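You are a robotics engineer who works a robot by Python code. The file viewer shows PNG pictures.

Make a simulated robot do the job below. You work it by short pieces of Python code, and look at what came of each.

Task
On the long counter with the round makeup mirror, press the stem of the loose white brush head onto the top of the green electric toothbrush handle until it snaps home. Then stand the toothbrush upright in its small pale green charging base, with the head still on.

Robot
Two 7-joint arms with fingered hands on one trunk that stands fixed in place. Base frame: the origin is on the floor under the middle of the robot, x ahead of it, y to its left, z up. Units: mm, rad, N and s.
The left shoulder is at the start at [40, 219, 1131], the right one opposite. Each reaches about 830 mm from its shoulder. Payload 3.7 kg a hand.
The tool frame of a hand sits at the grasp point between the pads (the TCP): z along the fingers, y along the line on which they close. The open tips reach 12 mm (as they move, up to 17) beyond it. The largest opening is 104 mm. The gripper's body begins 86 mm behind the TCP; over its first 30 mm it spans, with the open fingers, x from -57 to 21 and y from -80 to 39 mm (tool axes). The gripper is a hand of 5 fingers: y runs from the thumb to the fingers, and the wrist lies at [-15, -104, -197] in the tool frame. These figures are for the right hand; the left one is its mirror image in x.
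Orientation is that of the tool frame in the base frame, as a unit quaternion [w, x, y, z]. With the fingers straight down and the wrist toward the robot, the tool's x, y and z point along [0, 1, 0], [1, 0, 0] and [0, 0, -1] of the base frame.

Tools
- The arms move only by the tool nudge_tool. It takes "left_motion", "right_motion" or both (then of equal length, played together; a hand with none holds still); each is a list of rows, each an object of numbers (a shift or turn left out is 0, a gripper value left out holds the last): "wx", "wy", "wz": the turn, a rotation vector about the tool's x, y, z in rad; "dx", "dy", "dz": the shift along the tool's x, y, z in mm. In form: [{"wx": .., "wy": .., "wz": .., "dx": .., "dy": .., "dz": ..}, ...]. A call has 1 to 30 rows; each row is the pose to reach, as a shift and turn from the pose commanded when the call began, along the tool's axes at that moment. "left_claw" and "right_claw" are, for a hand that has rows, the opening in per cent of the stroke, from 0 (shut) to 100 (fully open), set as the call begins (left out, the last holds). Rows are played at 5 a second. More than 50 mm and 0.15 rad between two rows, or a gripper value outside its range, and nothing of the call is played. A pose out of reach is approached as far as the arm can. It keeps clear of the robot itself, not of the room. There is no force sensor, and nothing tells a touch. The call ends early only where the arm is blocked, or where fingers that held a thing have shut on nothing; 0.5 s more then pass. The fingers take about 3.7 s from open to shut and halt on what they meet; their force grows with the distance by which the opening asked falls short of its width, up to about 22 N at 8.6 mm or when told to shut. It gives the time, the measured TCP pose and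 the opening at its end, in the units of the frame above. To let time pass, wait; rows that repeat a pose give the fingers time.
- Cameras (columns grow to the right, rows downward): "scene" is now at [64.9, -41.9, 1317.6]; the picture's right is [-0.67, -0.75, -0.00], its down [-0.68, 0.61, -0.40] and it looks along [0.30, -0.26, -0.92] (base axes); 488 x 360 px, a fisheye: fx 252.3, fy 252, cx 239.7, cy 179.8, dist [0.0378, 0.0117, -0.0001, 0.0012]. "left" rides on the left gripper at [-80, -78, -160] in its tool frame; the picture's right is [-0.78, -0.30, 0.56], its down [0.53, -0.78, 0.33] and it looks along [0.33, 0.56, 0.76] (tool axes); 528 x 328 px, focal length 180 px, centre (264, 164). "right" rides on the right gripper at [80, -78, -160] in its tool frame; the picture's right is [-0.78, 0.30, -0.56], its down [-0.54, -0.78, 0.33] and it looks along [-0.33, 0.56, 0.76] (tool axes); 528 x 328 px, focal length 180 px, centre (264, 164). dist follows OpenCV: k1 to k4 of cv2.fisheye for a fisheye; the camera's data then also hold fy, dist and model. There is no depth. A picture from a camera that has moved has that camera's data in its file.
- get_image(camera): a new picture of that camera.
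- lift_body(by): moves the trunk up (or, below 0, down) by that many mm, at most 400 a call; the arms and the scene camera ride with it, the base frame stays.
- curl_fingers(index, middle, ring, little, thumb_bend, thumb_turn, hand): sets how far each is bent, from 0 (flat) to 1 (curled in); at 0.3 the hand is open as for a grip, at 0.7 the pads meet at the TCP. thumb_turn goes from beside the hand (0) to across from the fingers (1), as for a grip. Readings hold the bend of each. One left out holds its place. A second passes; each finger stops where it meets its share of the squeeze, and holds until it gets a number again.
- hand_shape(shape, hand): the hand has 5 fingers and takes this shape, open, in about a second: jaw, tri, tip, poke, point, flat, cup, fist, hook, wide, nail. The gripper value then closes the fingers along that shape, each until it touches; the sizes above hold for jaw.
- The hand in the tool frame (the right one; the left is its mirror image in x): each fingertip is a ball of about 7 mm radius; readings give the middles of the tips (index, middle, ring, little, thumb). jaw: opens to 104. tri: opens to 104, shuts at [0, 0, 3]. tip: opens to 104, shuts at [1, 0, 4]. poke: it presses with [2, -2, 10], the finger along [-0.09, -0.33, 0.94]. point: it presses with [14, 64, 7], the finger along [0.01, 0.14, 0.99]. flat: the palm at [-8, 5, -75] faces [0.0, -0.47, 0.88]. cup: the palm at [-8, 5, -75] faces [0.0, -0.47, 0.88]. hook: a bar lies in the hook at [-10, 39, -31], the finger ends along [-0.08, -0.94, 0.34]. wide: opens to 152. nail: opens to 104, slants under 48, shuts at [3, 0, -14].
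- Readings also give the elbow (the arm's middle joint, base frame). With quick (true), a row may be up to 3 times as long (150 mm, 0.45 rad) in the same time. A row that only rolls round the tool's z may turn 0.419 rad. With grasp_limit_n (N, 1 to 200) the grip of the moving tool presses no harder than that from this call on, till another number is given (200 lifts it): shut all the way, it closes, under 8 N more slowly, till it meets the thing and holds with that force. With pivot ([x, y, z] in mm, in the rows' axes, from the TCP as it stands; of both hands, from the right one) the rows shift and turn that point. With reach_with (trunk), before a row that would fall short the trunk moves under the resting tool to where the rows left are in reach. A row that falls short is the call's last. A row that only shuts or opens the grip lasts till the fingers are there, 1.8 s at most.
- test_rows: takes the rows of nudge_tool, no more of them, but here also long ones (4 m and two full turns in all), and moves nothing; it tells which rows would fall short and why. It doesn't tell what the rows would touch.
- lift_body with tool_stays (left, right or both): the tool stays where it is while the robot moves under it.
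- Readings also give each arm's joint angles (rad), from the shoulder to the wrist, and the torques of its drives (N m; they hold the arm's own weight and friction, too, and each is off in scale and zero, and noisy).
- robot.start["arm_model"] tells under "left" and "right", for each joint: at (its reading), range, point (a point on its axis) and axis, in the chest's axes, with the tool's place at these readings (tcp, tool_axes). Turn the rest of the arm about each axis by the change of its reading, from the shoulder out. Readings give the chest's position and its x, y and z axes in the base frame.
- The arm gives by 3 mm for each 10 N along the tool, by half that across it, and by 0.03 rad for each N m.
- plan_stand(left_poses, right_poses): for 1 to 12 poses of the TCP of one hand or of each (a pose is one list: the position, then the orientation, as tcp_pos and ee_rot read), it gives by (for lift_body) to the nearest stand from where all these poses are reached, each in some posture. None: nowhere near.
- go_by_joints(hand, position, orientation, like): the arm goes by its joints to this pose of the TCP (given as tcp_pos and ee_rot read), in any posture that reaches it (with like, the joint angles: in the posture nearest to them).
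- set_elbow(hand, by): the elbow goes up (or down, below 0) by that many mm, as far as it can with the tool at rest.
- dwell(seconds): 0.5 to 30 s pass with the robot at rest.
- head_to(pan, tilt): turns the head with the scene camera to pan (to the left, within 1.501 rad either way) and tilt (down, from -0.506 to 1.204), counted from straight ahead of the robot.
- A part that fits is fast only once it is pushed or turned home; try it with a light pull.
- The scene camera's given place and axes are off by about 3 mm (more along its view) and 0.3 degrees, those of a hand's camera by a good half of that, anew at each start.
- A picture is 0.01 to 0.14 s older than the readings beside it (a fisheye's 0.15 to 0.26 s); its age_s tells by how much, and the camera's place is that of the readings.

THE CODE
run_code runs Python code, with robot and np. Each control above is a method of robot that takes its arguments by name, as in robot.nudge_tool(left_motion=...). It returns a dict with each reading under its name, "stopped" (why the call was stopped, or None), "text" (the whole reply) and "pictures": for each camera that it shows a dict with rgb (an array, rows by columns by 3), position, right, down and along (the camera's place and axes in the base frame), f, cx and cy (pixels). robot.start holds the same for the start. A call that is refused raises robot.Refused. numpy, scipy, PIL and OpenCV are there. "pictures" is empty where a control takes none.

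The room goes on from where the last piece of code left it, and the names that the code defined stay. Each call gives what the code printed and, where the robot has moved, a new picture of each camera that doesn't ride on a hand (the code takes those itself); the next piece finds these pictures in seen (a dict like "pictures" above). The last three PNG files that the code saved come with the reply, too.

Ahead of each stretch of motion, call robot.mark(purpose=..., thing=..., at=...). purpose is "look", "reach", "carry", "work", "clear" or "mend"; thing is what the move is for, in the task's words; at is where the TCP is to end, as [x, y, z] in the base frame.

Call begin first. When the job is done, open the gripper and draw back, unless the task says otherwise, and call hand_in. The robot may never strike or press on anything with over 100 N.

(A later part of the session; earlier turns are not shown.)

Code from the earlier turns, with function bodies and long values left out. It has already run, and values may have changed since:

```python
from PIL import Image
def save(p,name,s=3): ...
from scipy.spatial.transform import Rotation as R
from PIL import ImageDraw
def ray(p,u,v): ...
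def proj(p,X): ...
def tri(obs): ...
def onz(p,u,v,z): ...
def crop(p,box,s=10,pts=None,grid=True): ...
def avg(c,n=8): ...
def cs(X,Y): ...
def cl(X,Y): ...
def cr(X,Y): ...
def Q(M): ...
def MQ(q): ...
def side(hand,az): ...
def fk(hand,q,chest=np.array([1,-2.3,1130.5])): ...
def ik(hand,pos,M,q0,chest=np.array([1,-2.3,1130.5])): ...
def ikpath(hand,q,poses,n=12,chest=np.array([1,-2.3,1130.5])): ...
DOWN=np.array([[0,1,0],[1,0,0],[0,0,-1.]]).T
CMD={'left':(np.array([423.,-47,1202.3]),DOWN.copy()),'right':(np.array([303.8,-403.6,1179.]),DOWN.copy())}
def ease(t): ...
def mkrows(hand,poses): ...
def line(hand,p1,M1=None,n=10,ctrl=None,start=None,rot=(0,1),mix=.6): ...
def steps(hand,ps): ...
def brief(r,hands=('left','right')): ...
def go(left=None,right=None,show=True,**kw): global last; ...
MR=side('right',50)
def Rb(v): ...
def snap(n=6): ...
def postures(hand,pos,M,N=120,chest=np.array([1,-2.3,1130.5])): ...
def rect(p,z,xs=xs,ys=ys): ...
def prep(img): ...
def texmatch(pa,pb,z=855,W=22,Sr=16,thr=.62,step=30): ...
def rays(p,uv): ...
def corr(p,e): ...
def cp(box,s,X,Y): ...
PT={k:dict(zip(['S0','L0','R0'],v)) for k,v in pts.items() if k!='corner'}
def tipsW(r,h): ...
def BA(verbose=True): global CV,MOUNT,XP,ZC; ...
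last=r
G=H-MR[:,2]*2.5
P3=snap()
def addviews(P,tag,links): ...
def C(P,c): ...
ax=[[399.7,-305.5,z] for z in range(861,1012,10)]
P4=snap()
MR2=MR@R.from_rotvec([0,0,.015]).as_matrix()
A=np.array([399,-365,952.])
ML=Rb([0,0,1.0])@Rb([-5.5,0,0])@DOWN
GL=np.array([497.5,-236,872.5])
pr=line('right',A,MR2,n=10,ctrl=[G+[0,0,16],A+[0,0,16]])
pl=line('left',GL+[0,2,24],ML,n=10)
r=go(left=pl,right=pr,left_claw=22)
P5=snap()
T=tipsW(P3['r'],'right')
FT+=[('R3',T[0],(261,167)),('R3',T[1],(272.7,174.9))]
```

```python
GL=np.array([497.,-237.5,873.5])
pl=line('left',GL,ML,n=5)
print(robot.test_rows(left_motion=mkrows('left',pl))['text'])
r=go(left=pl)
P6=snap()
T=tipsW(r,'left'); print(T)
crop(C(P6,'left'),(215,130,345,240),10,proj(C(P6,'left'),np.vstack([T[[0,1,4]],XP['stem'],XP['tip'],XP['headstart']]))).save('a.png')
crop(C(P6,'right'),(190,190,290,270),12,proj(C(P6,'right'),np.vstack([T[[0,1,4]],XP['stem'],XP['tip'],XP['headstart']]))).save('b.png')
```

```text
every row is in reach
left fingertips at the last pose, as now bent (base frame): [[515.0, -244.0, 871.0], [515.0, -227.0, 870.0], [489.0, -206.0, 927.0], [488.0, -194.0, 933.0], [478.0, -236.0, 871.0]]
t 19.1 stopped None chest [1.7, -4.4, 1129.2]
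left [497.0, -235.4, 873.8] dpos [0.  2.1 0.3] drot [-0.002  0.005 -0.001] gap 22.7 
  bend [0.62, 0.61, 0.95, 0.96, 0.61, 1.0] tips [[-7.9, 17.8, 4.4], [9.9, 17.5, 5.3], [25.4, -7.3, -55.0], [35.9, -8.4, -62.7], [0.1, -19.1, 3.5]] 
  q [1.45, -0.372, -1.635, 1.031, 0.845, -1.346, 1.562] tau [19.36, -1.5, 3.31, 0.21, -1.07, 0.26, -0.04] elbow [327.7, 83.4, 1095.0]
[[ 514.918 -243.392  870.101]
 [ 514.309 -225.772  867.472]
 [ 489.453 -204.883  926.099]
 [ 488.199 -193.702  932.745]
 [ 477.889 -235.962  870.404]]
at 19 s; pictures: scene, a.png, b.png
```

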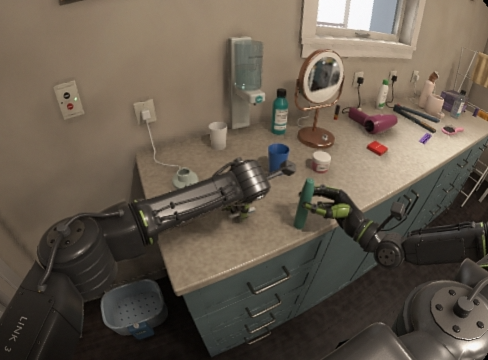

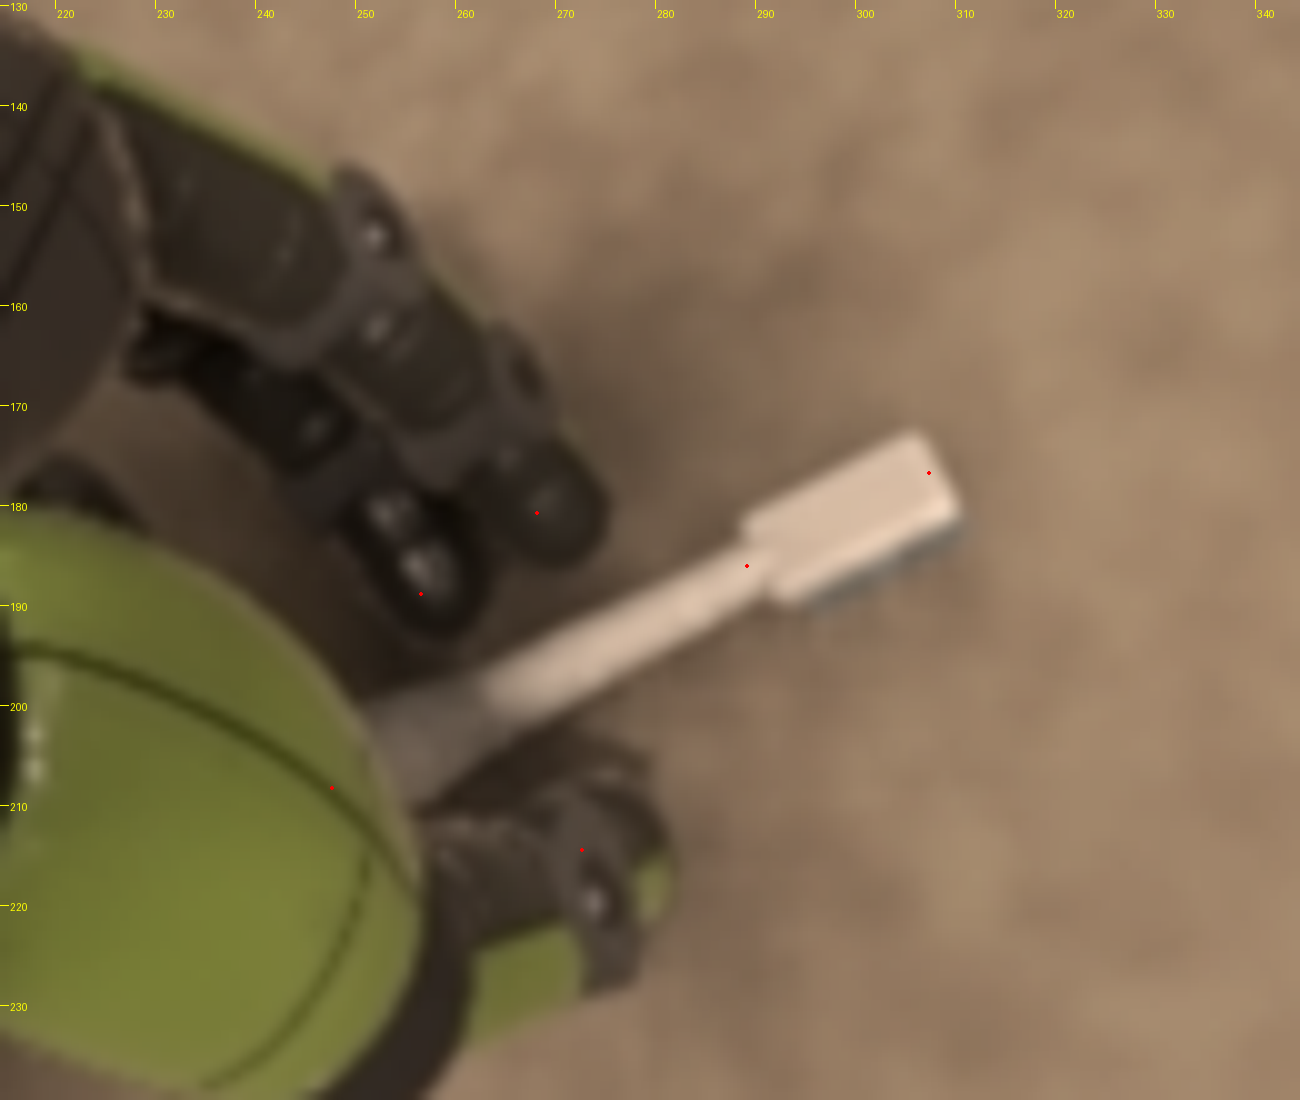

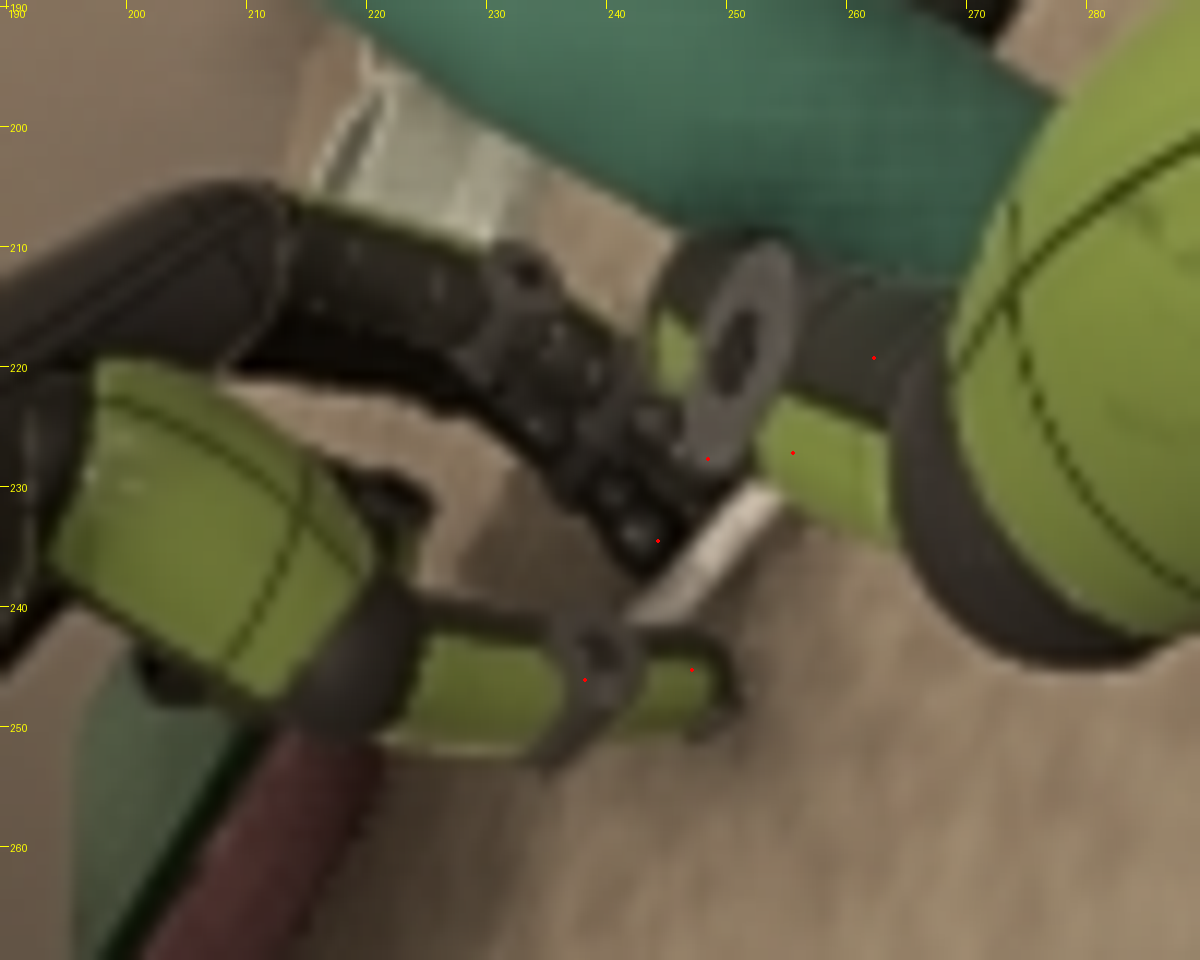

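```python
g=GL+[0,0,-1.2]
r=go(left=line('left',g,ML,n=2)+[(g,ML)]*5,left_claw=0,grasp_limit_n=8)
P7=snap()
T=tipsW(r,'left'); print(T)
crop(C(P7,'left'),(215,130,345,240),10,proj(C(P7,'left'),np.vstack([T[[0,1,4]],XP['stem'],XP['tip'],XP['headstart']]))).save('a.png')
crop(C(P7,'right'),(190,190,290,270),12,proj(C(P7,'right'),np.vstack([T[[0,1,4]],XP['stem'],XP['tip'],XP['headstart']]))).save('b.png')
```

```text
t 21.5 stopped None chest [1.6, -4.4, 1129.2]
left [497.0, -235.4, 874.3] dpos [0.  2.1 2. ] drot [-0.002  0.005 -0.001] gap 7.7 
  bend [0.68, 0.67, 1.0, 1.0, 0.67, 1.0] tips [[-7.9, 10.3, 4.1], [9.4, 11.4, 3.8], [24.7, -5.6, -64.9], [37.5, -6.1, -69.9], [-0.2, -13.4, 2.8]] 
  q [1.45, -0.372, -1.634, 1.031, 0.846, -1.346, 1.562] tau [18.11, -0.94, 3.13, 0.04, -0.78, 0.06, -0.04] elbow [326.9, 85.2, 1095.8]
[[ 507.42  -243.489  870.937]
 [ 508.224 -226.226  869.544]
 [ 491.198 -204.585  936.511]
 [ 490.496 -191.369  940.243]
 [ 483.596 -236.097  871.601]]
at 22 s; pictures: scene, a.png, b.png
```

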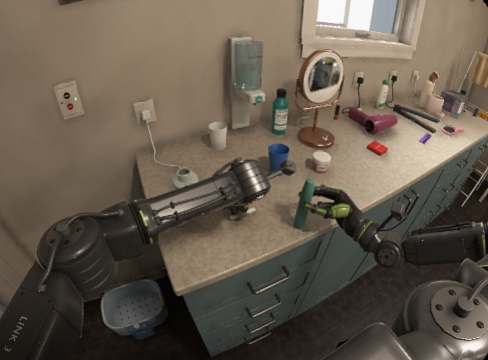

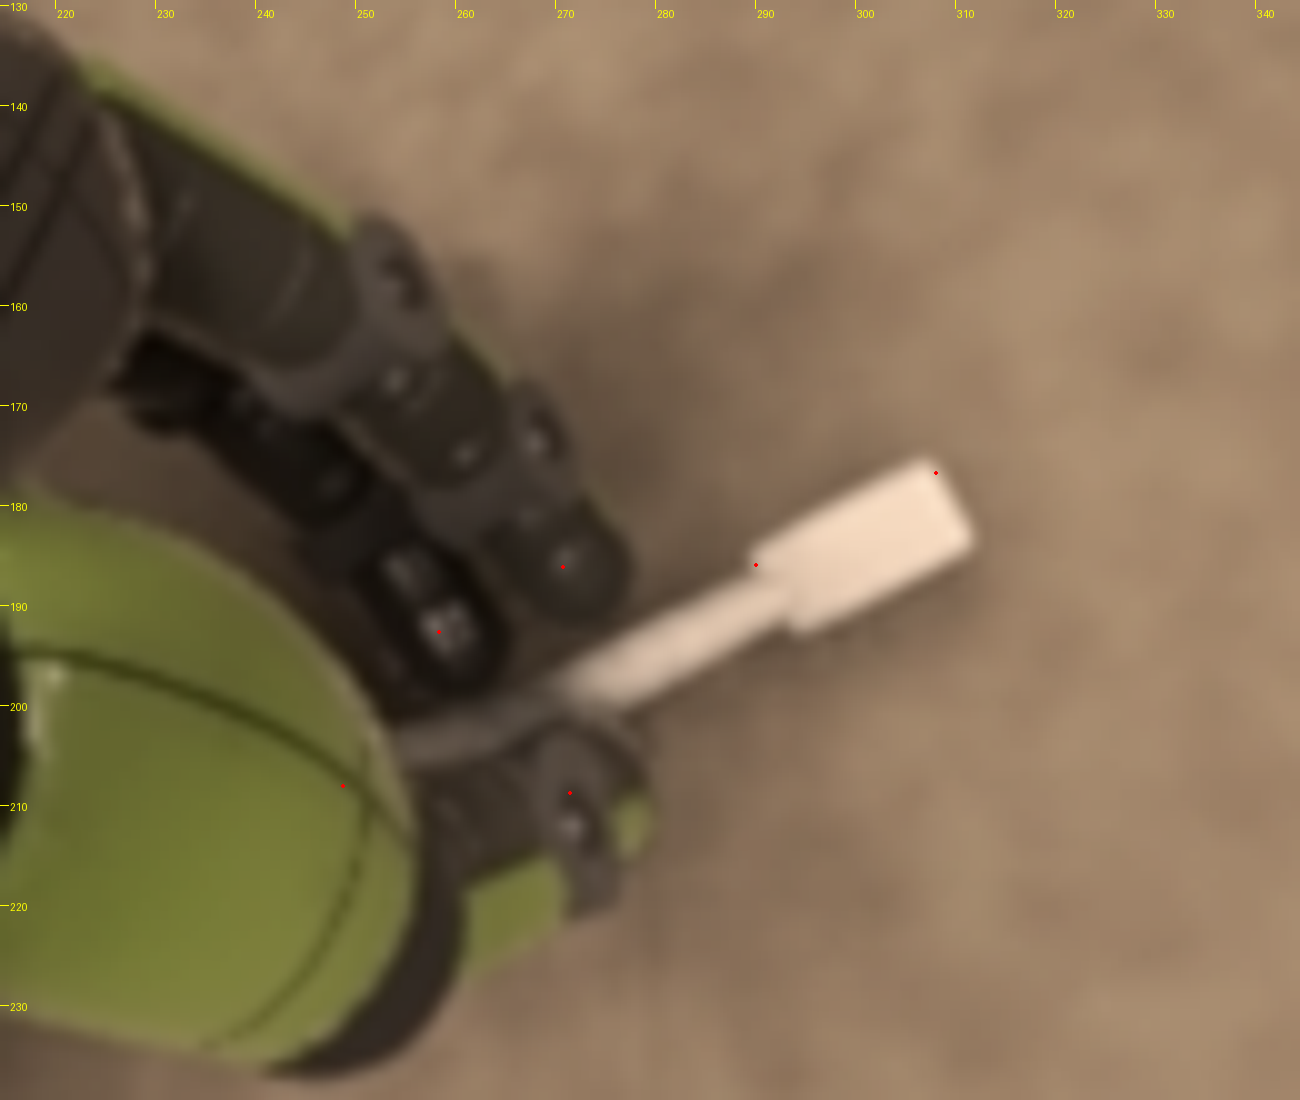

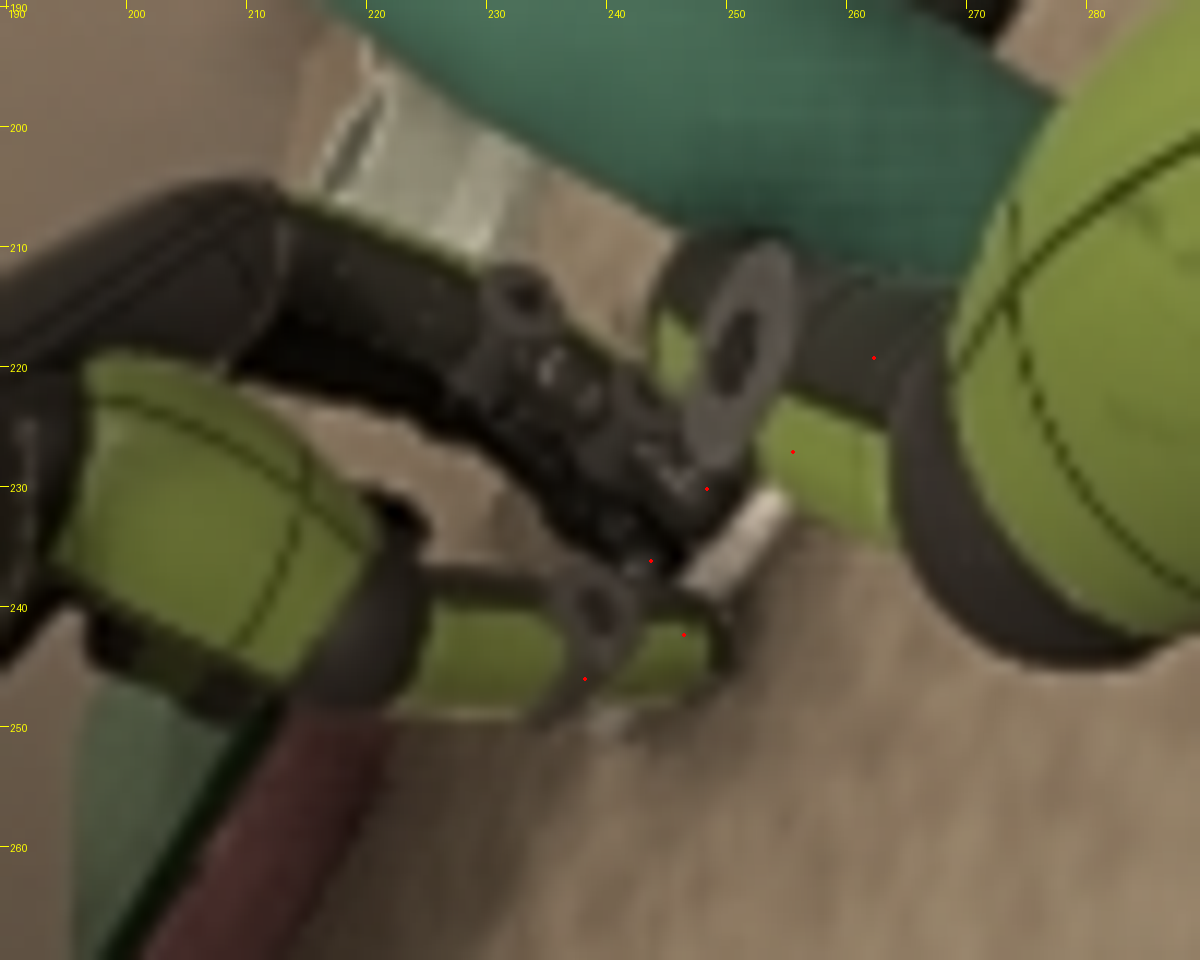

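```python
robot.mark(purpose="carry",thing="white brush head",at=[400,-358,1050])
r=go(left=line('left',GL+[0,3,42],ML,n=6))
P8=snap()
T=tipsW(r,'left'); print(T)
crop(C(P8,'left'),(215,130,345,240),10,proj(C(P8,'left'),T[[0,1,4]])).save('a.png')
crop(C(P8,'right'),(180,180,280,260),12,proj(C(P8,'right'),T[[0,1,4]])).save('b.png')
crop(C(P8,'scene'),(200,160,330,240),10,proj(C(P8,'scene'),T[[0,1,4]])).save('c.png')
```

```text
t 23.0 stopped None chest [1.7, -4.3, 1129.2]
left [497.1, -232.5, 916.7] dpos [0.1 2.  1.2] drot [-0.002  0.005  0.002] gap 8.0 
  bend [0.68, 0.68, 1.0, 1.0, 0.67, 1.0] tips [[-7.9, 10.3, 4.1], [9.0, 10.0, 3.8], [25.1, -4.6, -66.0], [37.5, -6.1, -69.9], [-0.2, -13.4, 2.8]] 
  q [1.518, -0.356, -1.562, 1.072, 0.881, -1.415, 1.531] tau [18.64, -0.99, 3.51, -0.2, -0.94, 0.28, -0.08] elbow [331.6, 89.5, 1116.9]
[[ 507.542 -240.559  913.336]
 [ 506.906 -223.72   911.989]
 [ 492.215 -201.177  979.963]
 [ 490.48  -188.488  982.644]
 [ 483.698 -233.234  914.003]]
at 23 s; pictures: scene, a.png, b.png, c.png
```

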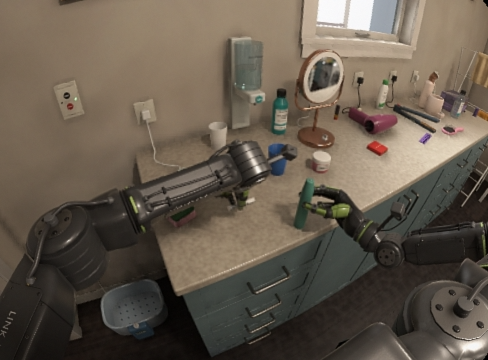

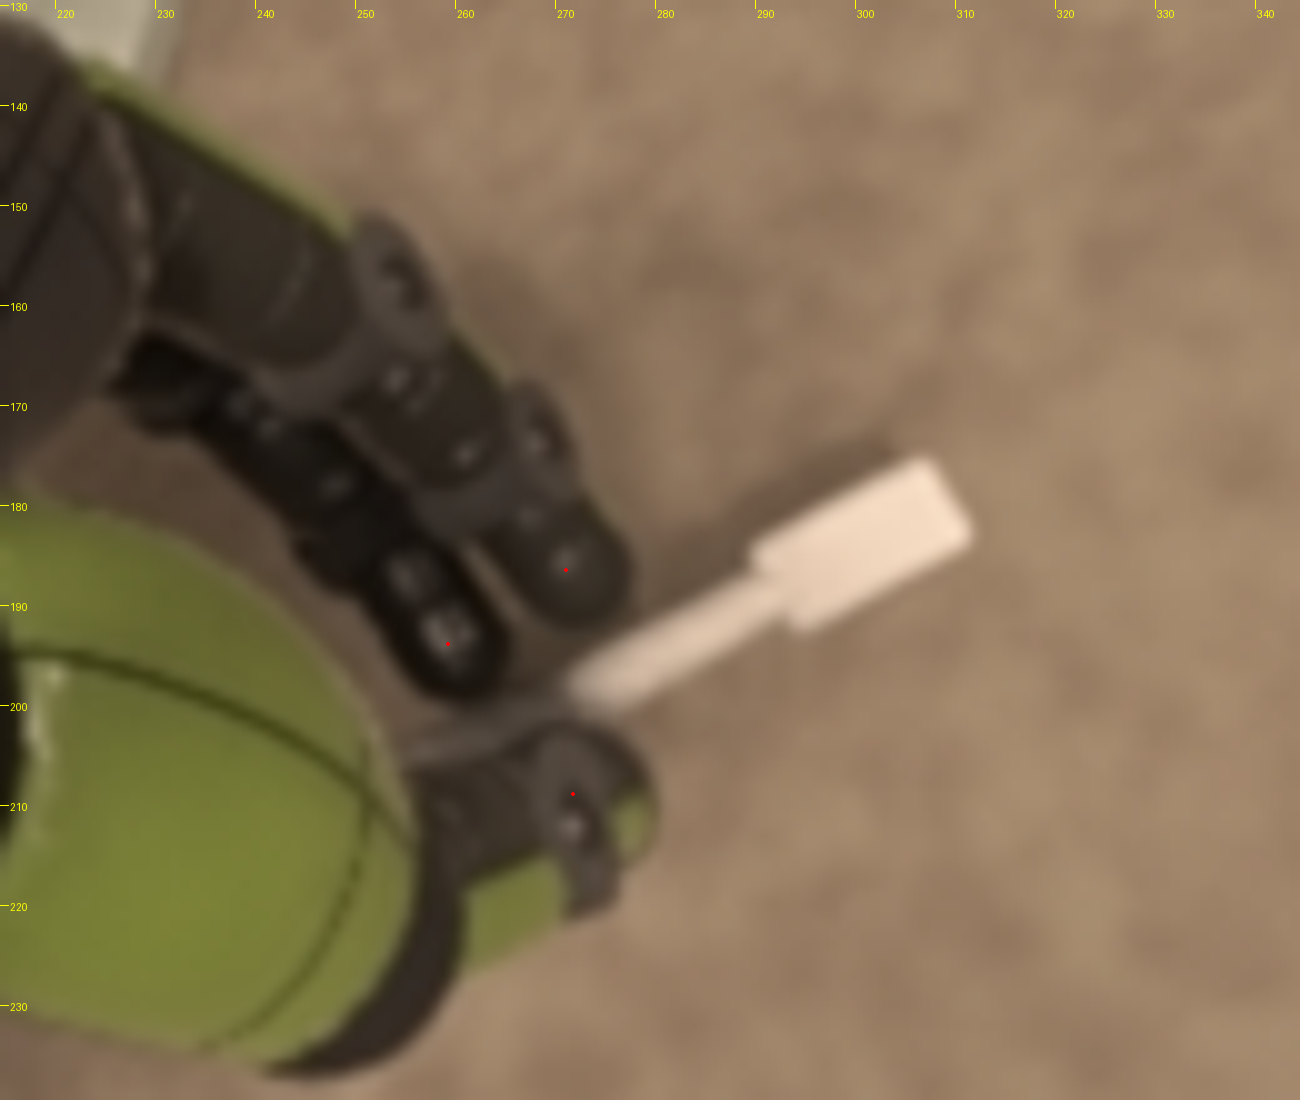

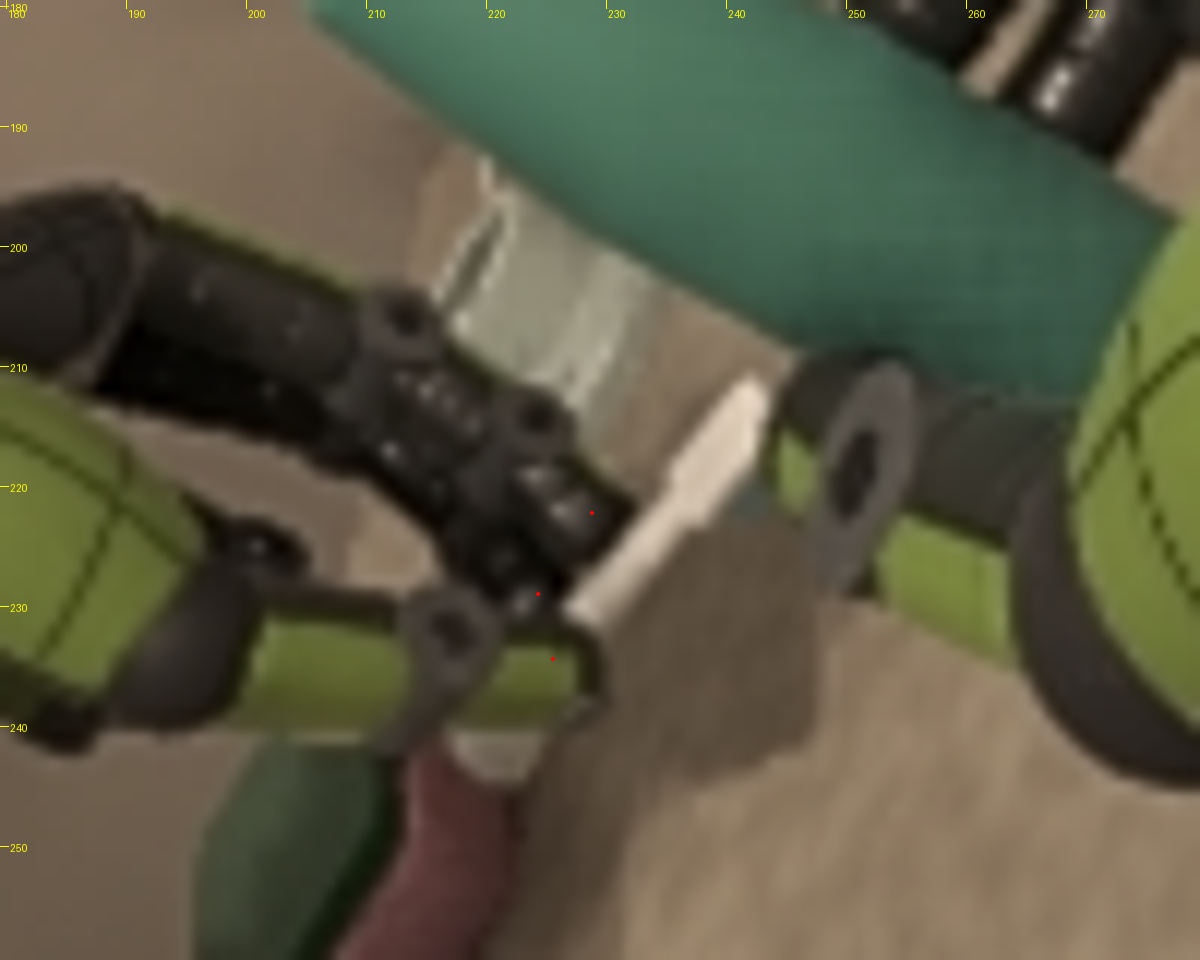

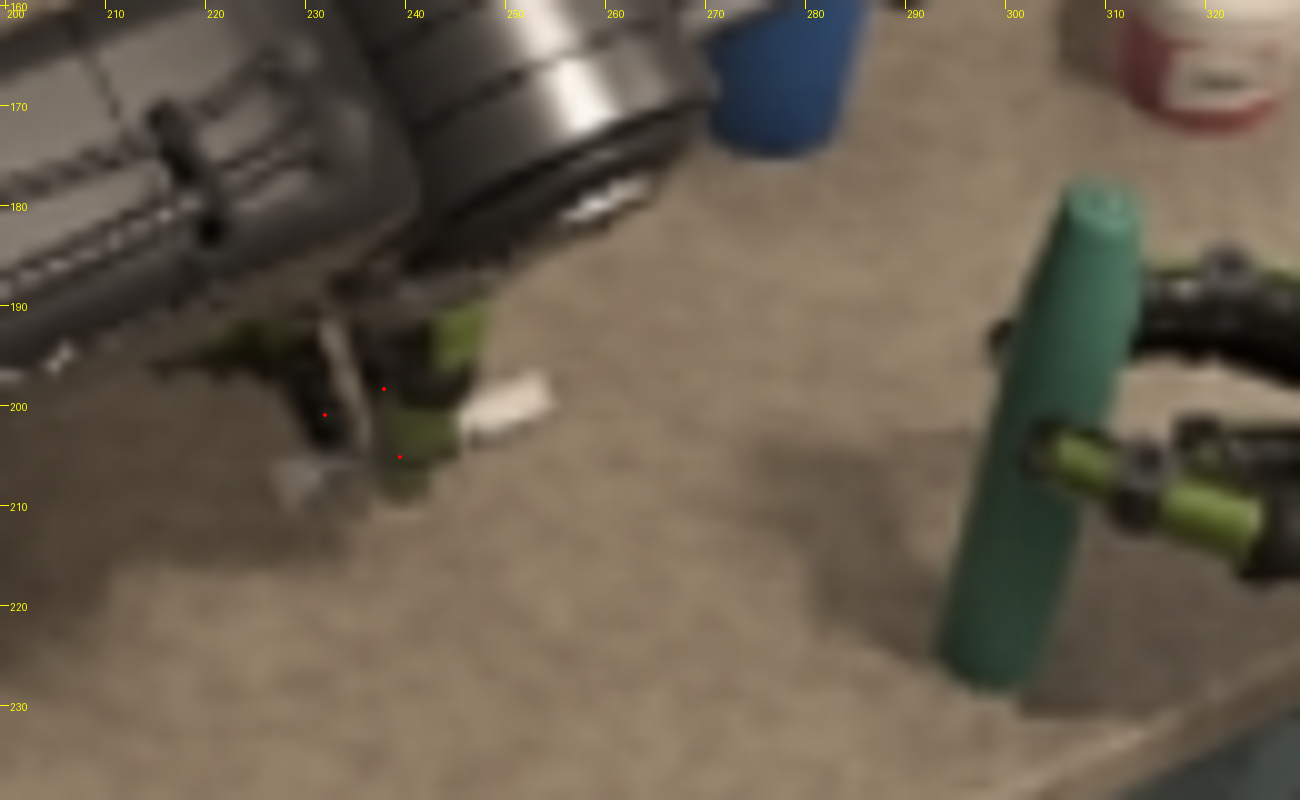

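```python
r=go(left=line('left',GL+[0,5,70],ML,n=4),left_claw=0,grasp_limit_n=20)
P9=snap()
T=tipsW(r,'left')
crop(C(P9,'left'),(215,130,345,240),10,proj(C(P9,'left'),T[[0,1,4]])).save('a.png')
crop(C(P9,'right'),(170,170,270,250),12,proj(C(P9,'right'),T[[0,1,4]])).save('b.png')
def align(M,d,target):
    a=M@d; a/=np.linalg.norm(a); v=np.cross(a,target); return R.from_rotvec(v/np.linalg.norm(v)*np.arcsin(np.linalg.norm(v))).as_matrix()@M
MA=align(side('left',-95),np.array([.995,0,-.095]),np.array([0,0,-1.]))
TOP=np.array([399.5,-362.5,1010])
W1=TOP-MA@np.array([42,-35,60.])
pl=line('left',W1,MA,n=20,ctrl=[[480,-235,1050]])
print(W1,steps('left',pl))
print(robot.test_rows(left_motion=mkrows('left',pl+[(TOP-MA@[40,-1.5,4.5],MA),(TOP-MA@[10,-1.5,4.5],MA)]))['text'])
ikpath('left',np.array(r['left_joint angles']),[pl[6],pl[12],pl[-1],(TOP-MA@[20,-1.5,4.5],MA)])
```

```text
time_s: 24.4
left_tcp_pos: [497.2, -230.5, 945.7]
left_ee_rot: [0.033, 0.699, 0.713, -0.036]
left_finger_gap: 0.2
left_shape: tri
left_bend: [0.7, 0.71, 0.95, 0.97, 0.7, 1.0]
left_fingertips: [[-9.3, 4.3, 4.1], [9.6, 4.0, 4.6], [24.9, -7.0, -56.4], [36.6, -9.0, -61.1], [0.0, -4.1, 2.9]]
left_joint angles: [1.576, -0.347, -1.534, 1.087, 0.929, -1.445, 1.517]
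left_joint torques: [19.32, 0.17, 3.89, -0.02, -1.04, 0.24, 0.03]
left_elbow: [332.5, 92.7, 1132.0]
right_tcp_pos: [399.3, -365.6, 951.7]
right_ee_rot: [-0.305, 0.642, 0.291, 0.64]
right_finger_gap: 18.8
right_shape: tri
right_bend: [0.63, 0.63, 1.0, 1.0, 0.6, 1.0]
right_fingertips: [[8.7, 15.9, 4.4], [-7.8, 18.2, 3.9], [-25.1, -5.4, -65.5], [-35.8, -5.5, -69.8], [0.4, -20.9, 3.0]]
right_joint angles: [1.297, 1.78, -2.107, 2.126, 1.534, 0.73, 1.272]
right_joint torques: [2.7, 4.55, 5.55, 2.21, -0.18, 1.01, 0.0]
right_elbow: [-9.0, -532.8, 1134.2]
left joints allow a turn about the tool's z of: [1.92, 0.0]
trunk travel left (down, up): [-368.0, 103.0]
chest position: [0.5, -3.6, 1130.9]
chest axes: [[1.0, 0.0, -0.0011], [0.0, 1.0, 0.0032], [0.0011, -0.0032, 1.0]]
head pan, tilt: [-0.452, 0.682]
stopped in row 4 (left hand): the held thing left the tool; the commanded pose is now the measured one
t 24.4 stopped stopped in row 4 (left hand): the held thing left the tool; the commanded pose is now the measured one chest [0.5, -3.6, 1130.9]
left [497.2, -230.5, 945.7] dpos [0. 0. 0.] drot [0. 0. 0.] gap 0.2 
  bend [0.7, 0.71, 0.95, 0.97, 0.7, 1.0] tips [[-9.3, 4.3, 4.1], [9.6, 4.0, 4.6], [24.9, -7.0, -56.4], [36.6, -9.0, -61.1], [0.0, -4.1, 2.9]] 
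  q [1.576, -0.347, -1.534, 1.087, 0.929, -1.445, 1.517] tau [19.32, 0.17, 3.89, -0.02, -1.04, 0.24, 0.03] elbow [332.5, 92.7, 1132.0]
[ 439.92  -302.073 1046.107] (np.float64(9.606110662460885), 0.10187722664936881)
every row is in reach
left fingertips at the last pose, as now bent (base frame): [[404.0, -361.0, 1028.0], [404.0, -363.0, 1011.0], [398.0, -304.0, 989.0], [397.0, -299.0, 977.0], [396.0, -360.0, 1019.0]]
left [ 484.383 -239.258  999.834] q [ 1.48 -0.09 -1.38  1.46  0.82 -1.23  1.78] err 0.0 elbow [ 353.  170. 1108.] wrist [ 385. -117. 1159.]
left [ 462.508 -266.591 1038.18 ] q [ 1.18  0.02 -1.25  1.66  0.44 -0.85  2.09] err 0.0 elbow [ 336.  206. 1016.] wrist [ 370.  -73. 1101.]
left [ 439.92  -302.073 1046.107] q [ 0.75 -0.13 -1.08  1.56 -0.03 -0.42  2.25] err 0.0 elbow [261. 160. 910.] wrist [ 353.  -99. 1012.]
left [ 401.55  -356.274 1029.482] q [ 0.63 -0.3  -1.09  1.46 -0.21 -0.41  2.24] err 0.0 elbow [222. 107. 896.] wrist [ 315. -153.  996.]
at 24 s; pictures: scene, a.png, b.png
```

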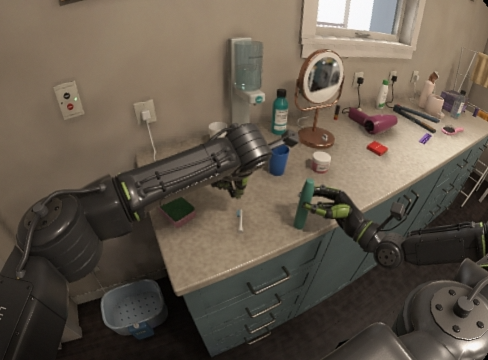

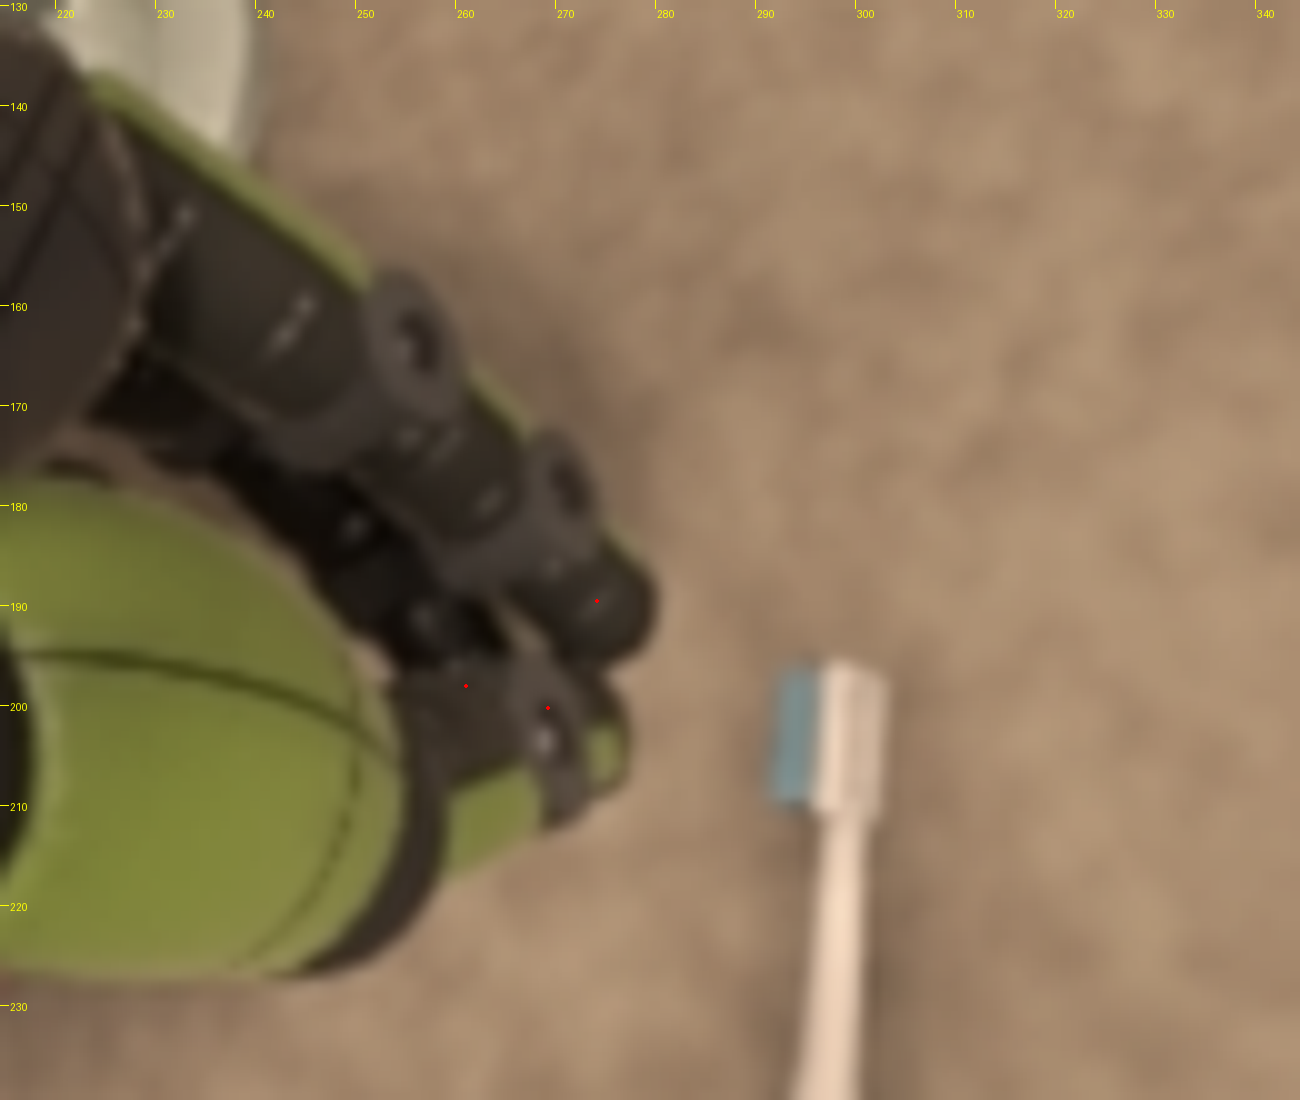

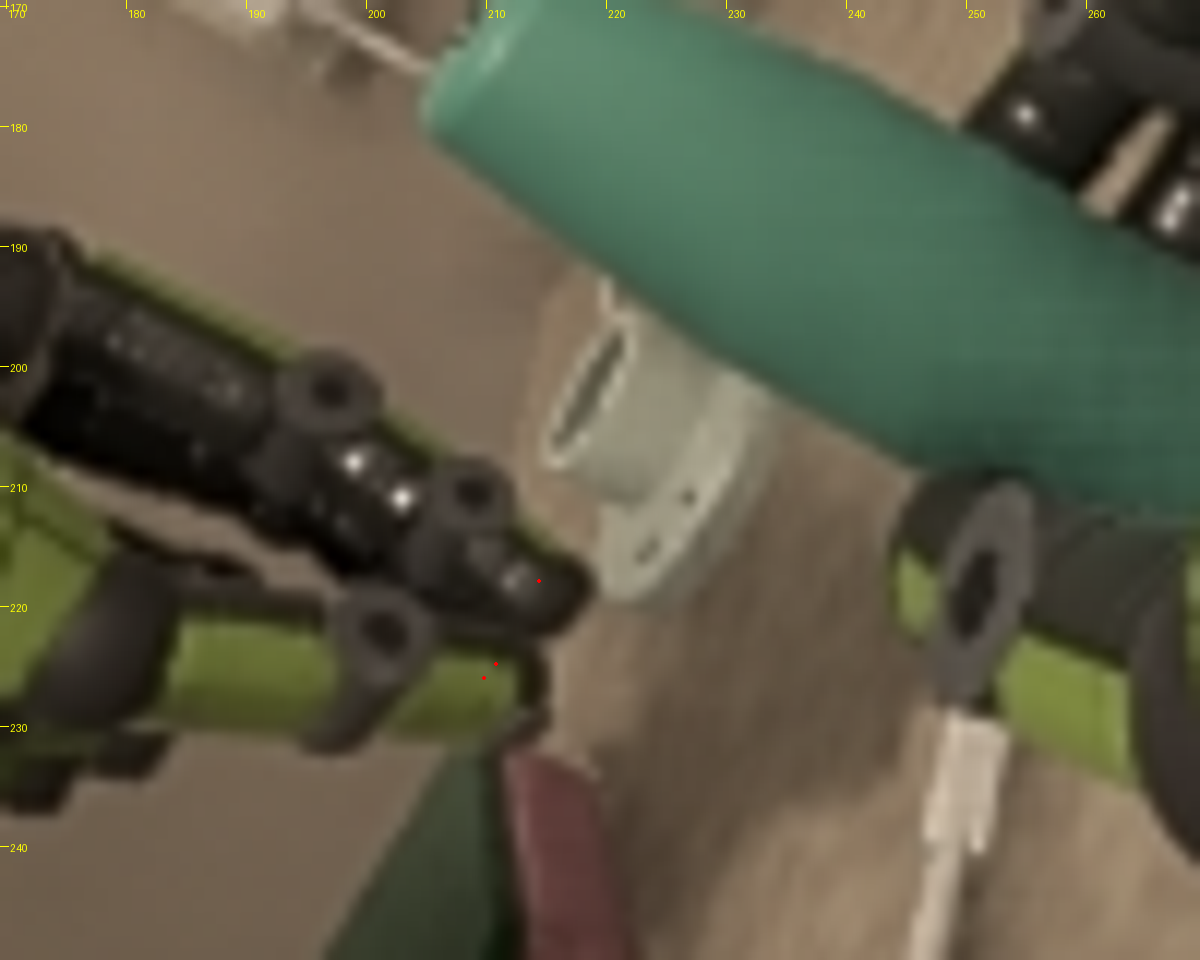

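```python
addviews(P9,'9',[('L1','L9'),('L5','L9'),('R5','R9'),('R0','R9'),('S1','S9'),('S2','S9')])
BA(False)
x2=np.arange(540,400,-.2); y2=np.arange(-160,-300,-.2)
ims=[rect(CV[k],ZC+6,x2,y2) for k in ('L9','S9')]
im=Image.fromarray(np.hstack(ims)); d=ImageDraw.Draw(im)
for i in range(0,700,50): d.text((2,i),str(round(x2[i])),fill='yellow'); d.line([(0,i),(8,i)],fill='yellow'); d.text((i+2,10),str(round(y2[i])),fill='yellow'); d.line([(i,0),(i,8)],fill='yellow')
im.save('a.png'); save(P9['scene'],'b.png'); crop(CV['R9'],(210,215,290,300),12).save('c.png')
```

```text
Z 861.1964214065333 +- 0.5337014378232299
scene [ 2.247  1.465 -0.843] [-0.387  0.33  -0.034]
left [ 0.424  0.064 -1.26 ] [ 0.055  0.117 -0.081]
right [0.132 0.062 0.812] [ 0.051 -0.221  0.092]
at 24 s; pictures: a.png, b.png, c.png
```

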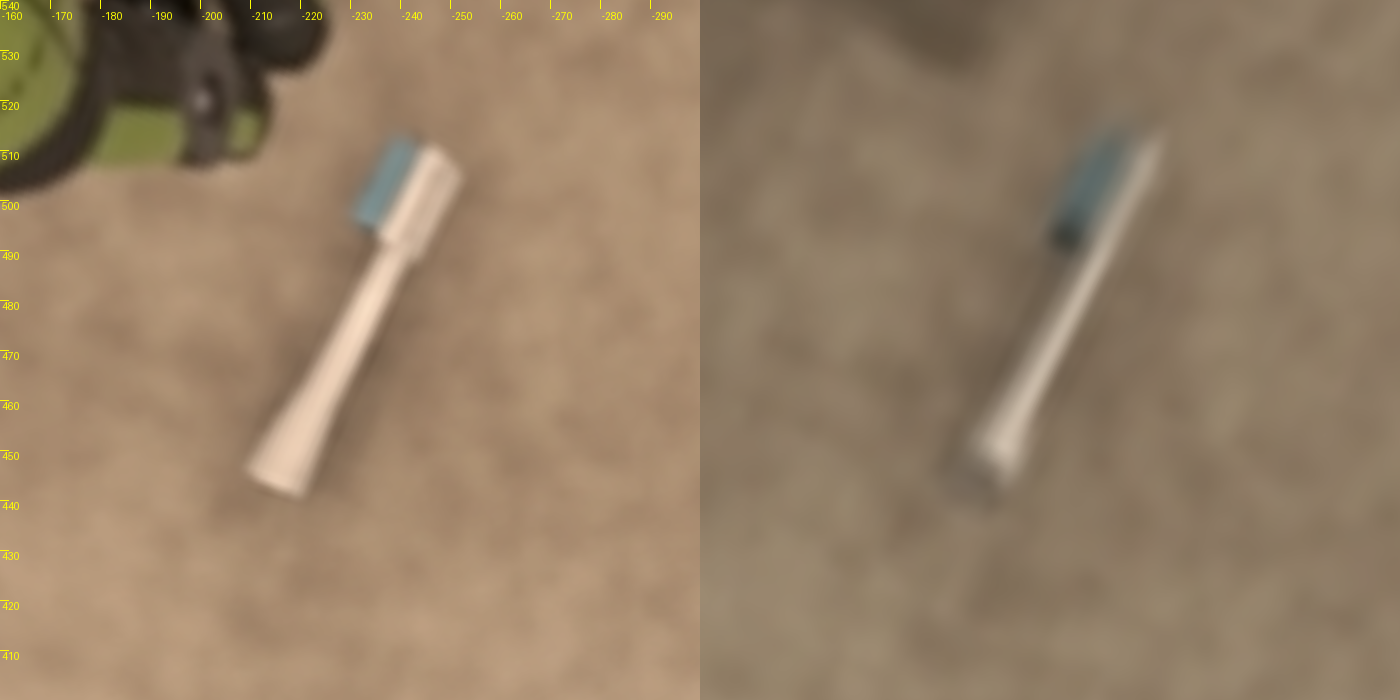

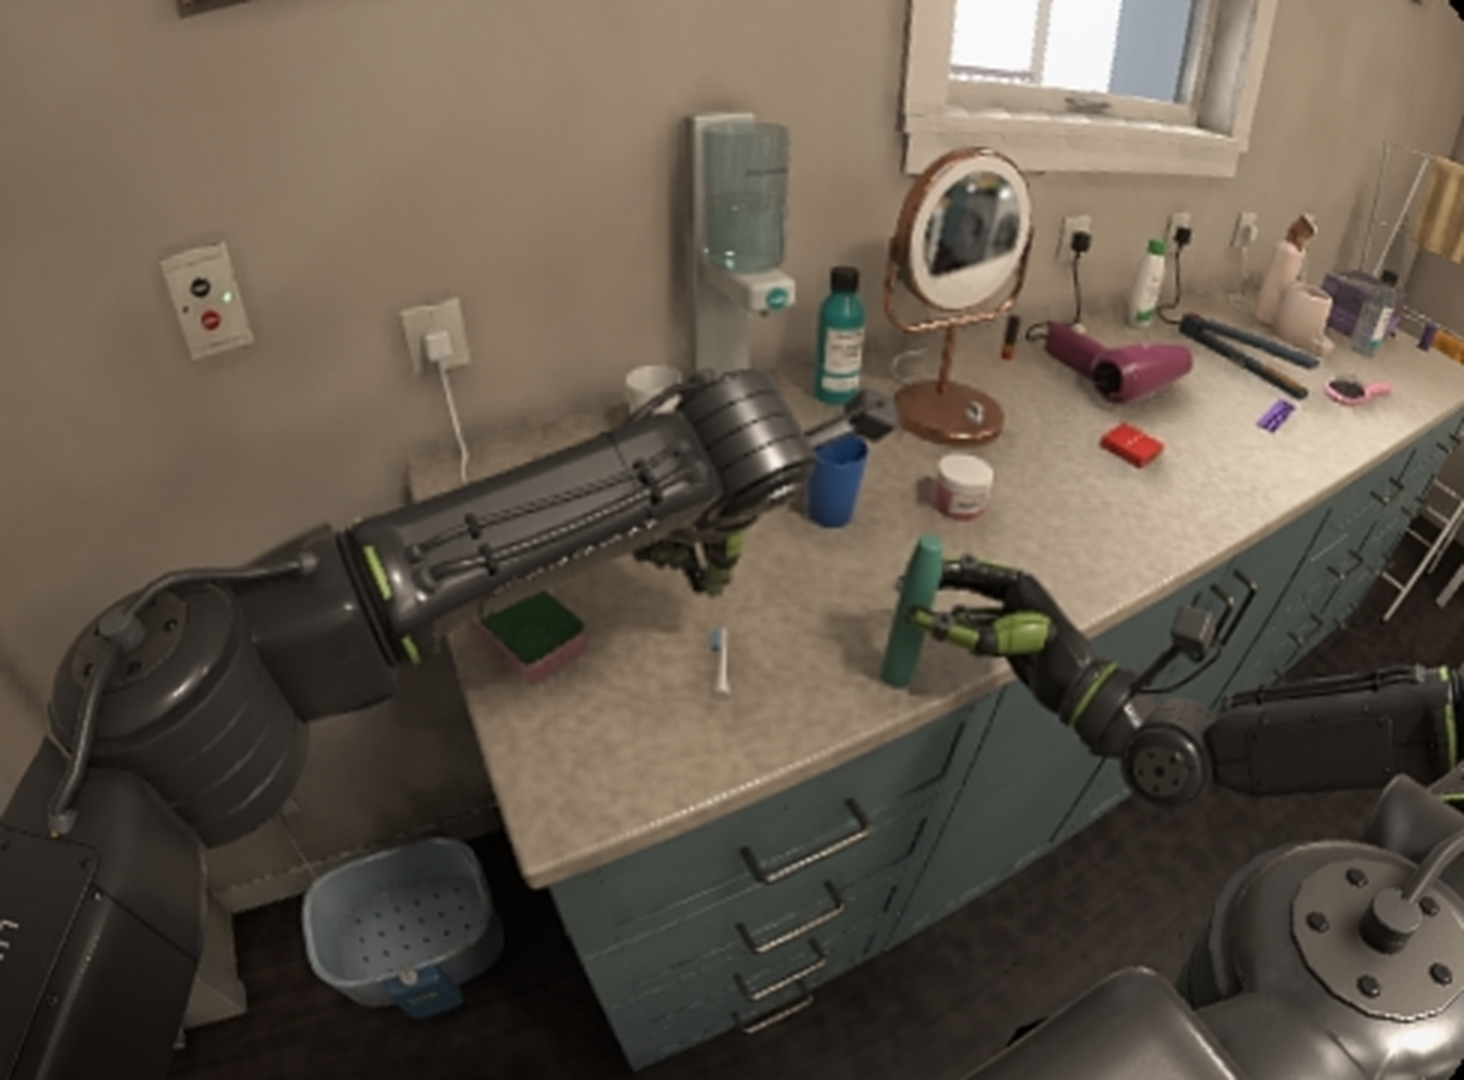

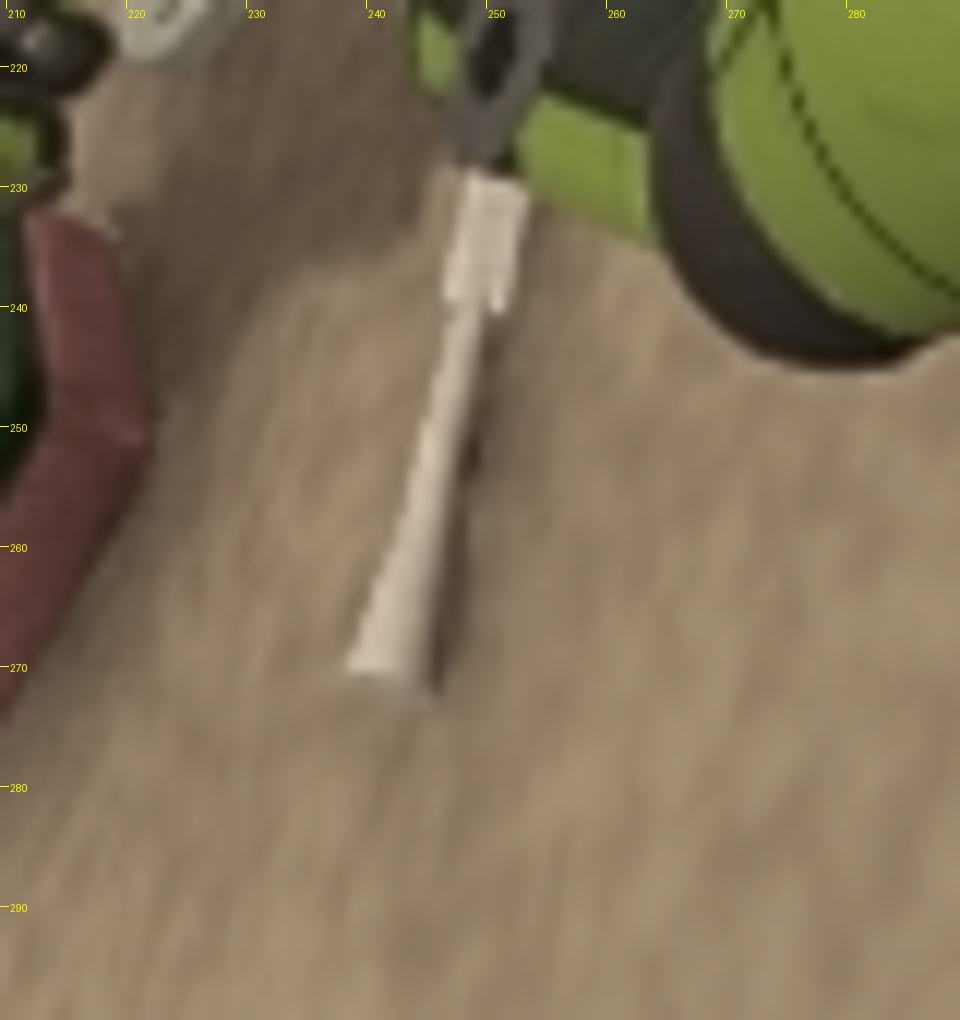

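```python
ST=np.array([443.8,-215.0,ZC+5.7]); TP=np.array([509.2,-248.0,ZC+5.5])
u=(TP-ST)/np.linalg.norm(TP-ST); az=np.degrees(np.arctan2(u[1],u[0])); print(az,np.linalg.norm(TP-ST))
ML=Rb([0,0,az-90])@DOWN; print(ML)
gp=ST+u*26
pl=line('left',gp+[0,0,35],ML,n=22)
print(steps('left',pl))
for top in ([399,-362,1010],[470,-340,1010],[490,-300,1010]):
  for a in (-20,-35):
    MA=side('right',a); top=np.array(top,float)
    print(top,a,robot.test_rows(left_motion=mkrows('left',pl+[(gp+[0,0,-12],ML),(gp+[0,0,60],ML),(top+[0,60,70],MA),(top+[0,0,50],MA),(top+[0,0,15],MA)]))['text'].split('\n')[0])
q=ikpath('left',np.array(last['left_joint angles']),[(gp,ML),([470,-340,1040],side('right',-27))])
```

```text
-26.77492488864555 73.2543514065888
[[ 0.893 -0.45   0.   ]
 [-0.45  -0.893  0.   ]
 [ 0.     0.    -1.   ]]
(np.float64(3.1489176667286), 0.12145815767937582)
[ 399. -362. 1010.] -20 left hand would fall short: row 23 (row 23: joint 2 at its end (1 is at the shoulder); short by 24.0 mm and 0.0 rad; another posture of the arm reaches the last pose; with reach_with the robot looks for a place from which the rows are in reach)
[ 399. -362. 1010.] -35 left hand would fall short: row 23 (row 23: joint 2 at its end (1 is at the shoulder); short by 24.0 mm and 0.0 rad; another posture of the arm reaches the last pose; with reach_with the robot looks for a place from which the rows are in reach)
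[ 470. -340. 1010.] -20 left hand would fall short: row 23 (row 23: joint 2 at its end (1 is at the shoulder); short by 24.0 mm and 0.0 rad; another posture of the arm reaches the last pose; with reach_with the robot looks for a place from which the rows are in reach)
[ 470. -340. 1010.] -35 left hand would fall short: row 23 (row 23: joint 2 at its end (1 is at the shoulder); short by 24.0 mm and 0.0 rad; another posture of the arm reaches the last pose; with reach_with the robot looks for a place from which the rows are in reach)
[ 490. -300. 1010.] -20 left hand would fall short: row 23 (row 23: joint 2 at its end (1 is at the shoulder); short by 24.0 mm and 0.0 rad; another posture of the arm reaches the last pose; with reach_with the robot looks for a place from which the rows are in reach)
[ 490. -300. 1010.] -35 left hand would fall short: row 23 (row 23: joint 2 at its end (1 is at the shoulder); short by 24.0 mm and 0.0 rad; another posture of the arm reaches the last pose; with reach_with the robot looks for a place from which the rows are in reach)
left [ 467.012 -226.713  866.825] q [ 1.43 -0.4  -1.57  0.48  2.08 -1.24 -1.29] err 4.6 elbow [ 322.   77. 1092.] wrist [ 522. -136. 1064.]
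left [ 470. -340. 1040.] q [ 1.16 -0.21 -1.41  1.42 -0.1  -0.48 -0.38] err 0.0 elbow [ 322.  132. 1013.] wrist [ 342. -157. 1055.]
at 24 s; pictures: scene
```

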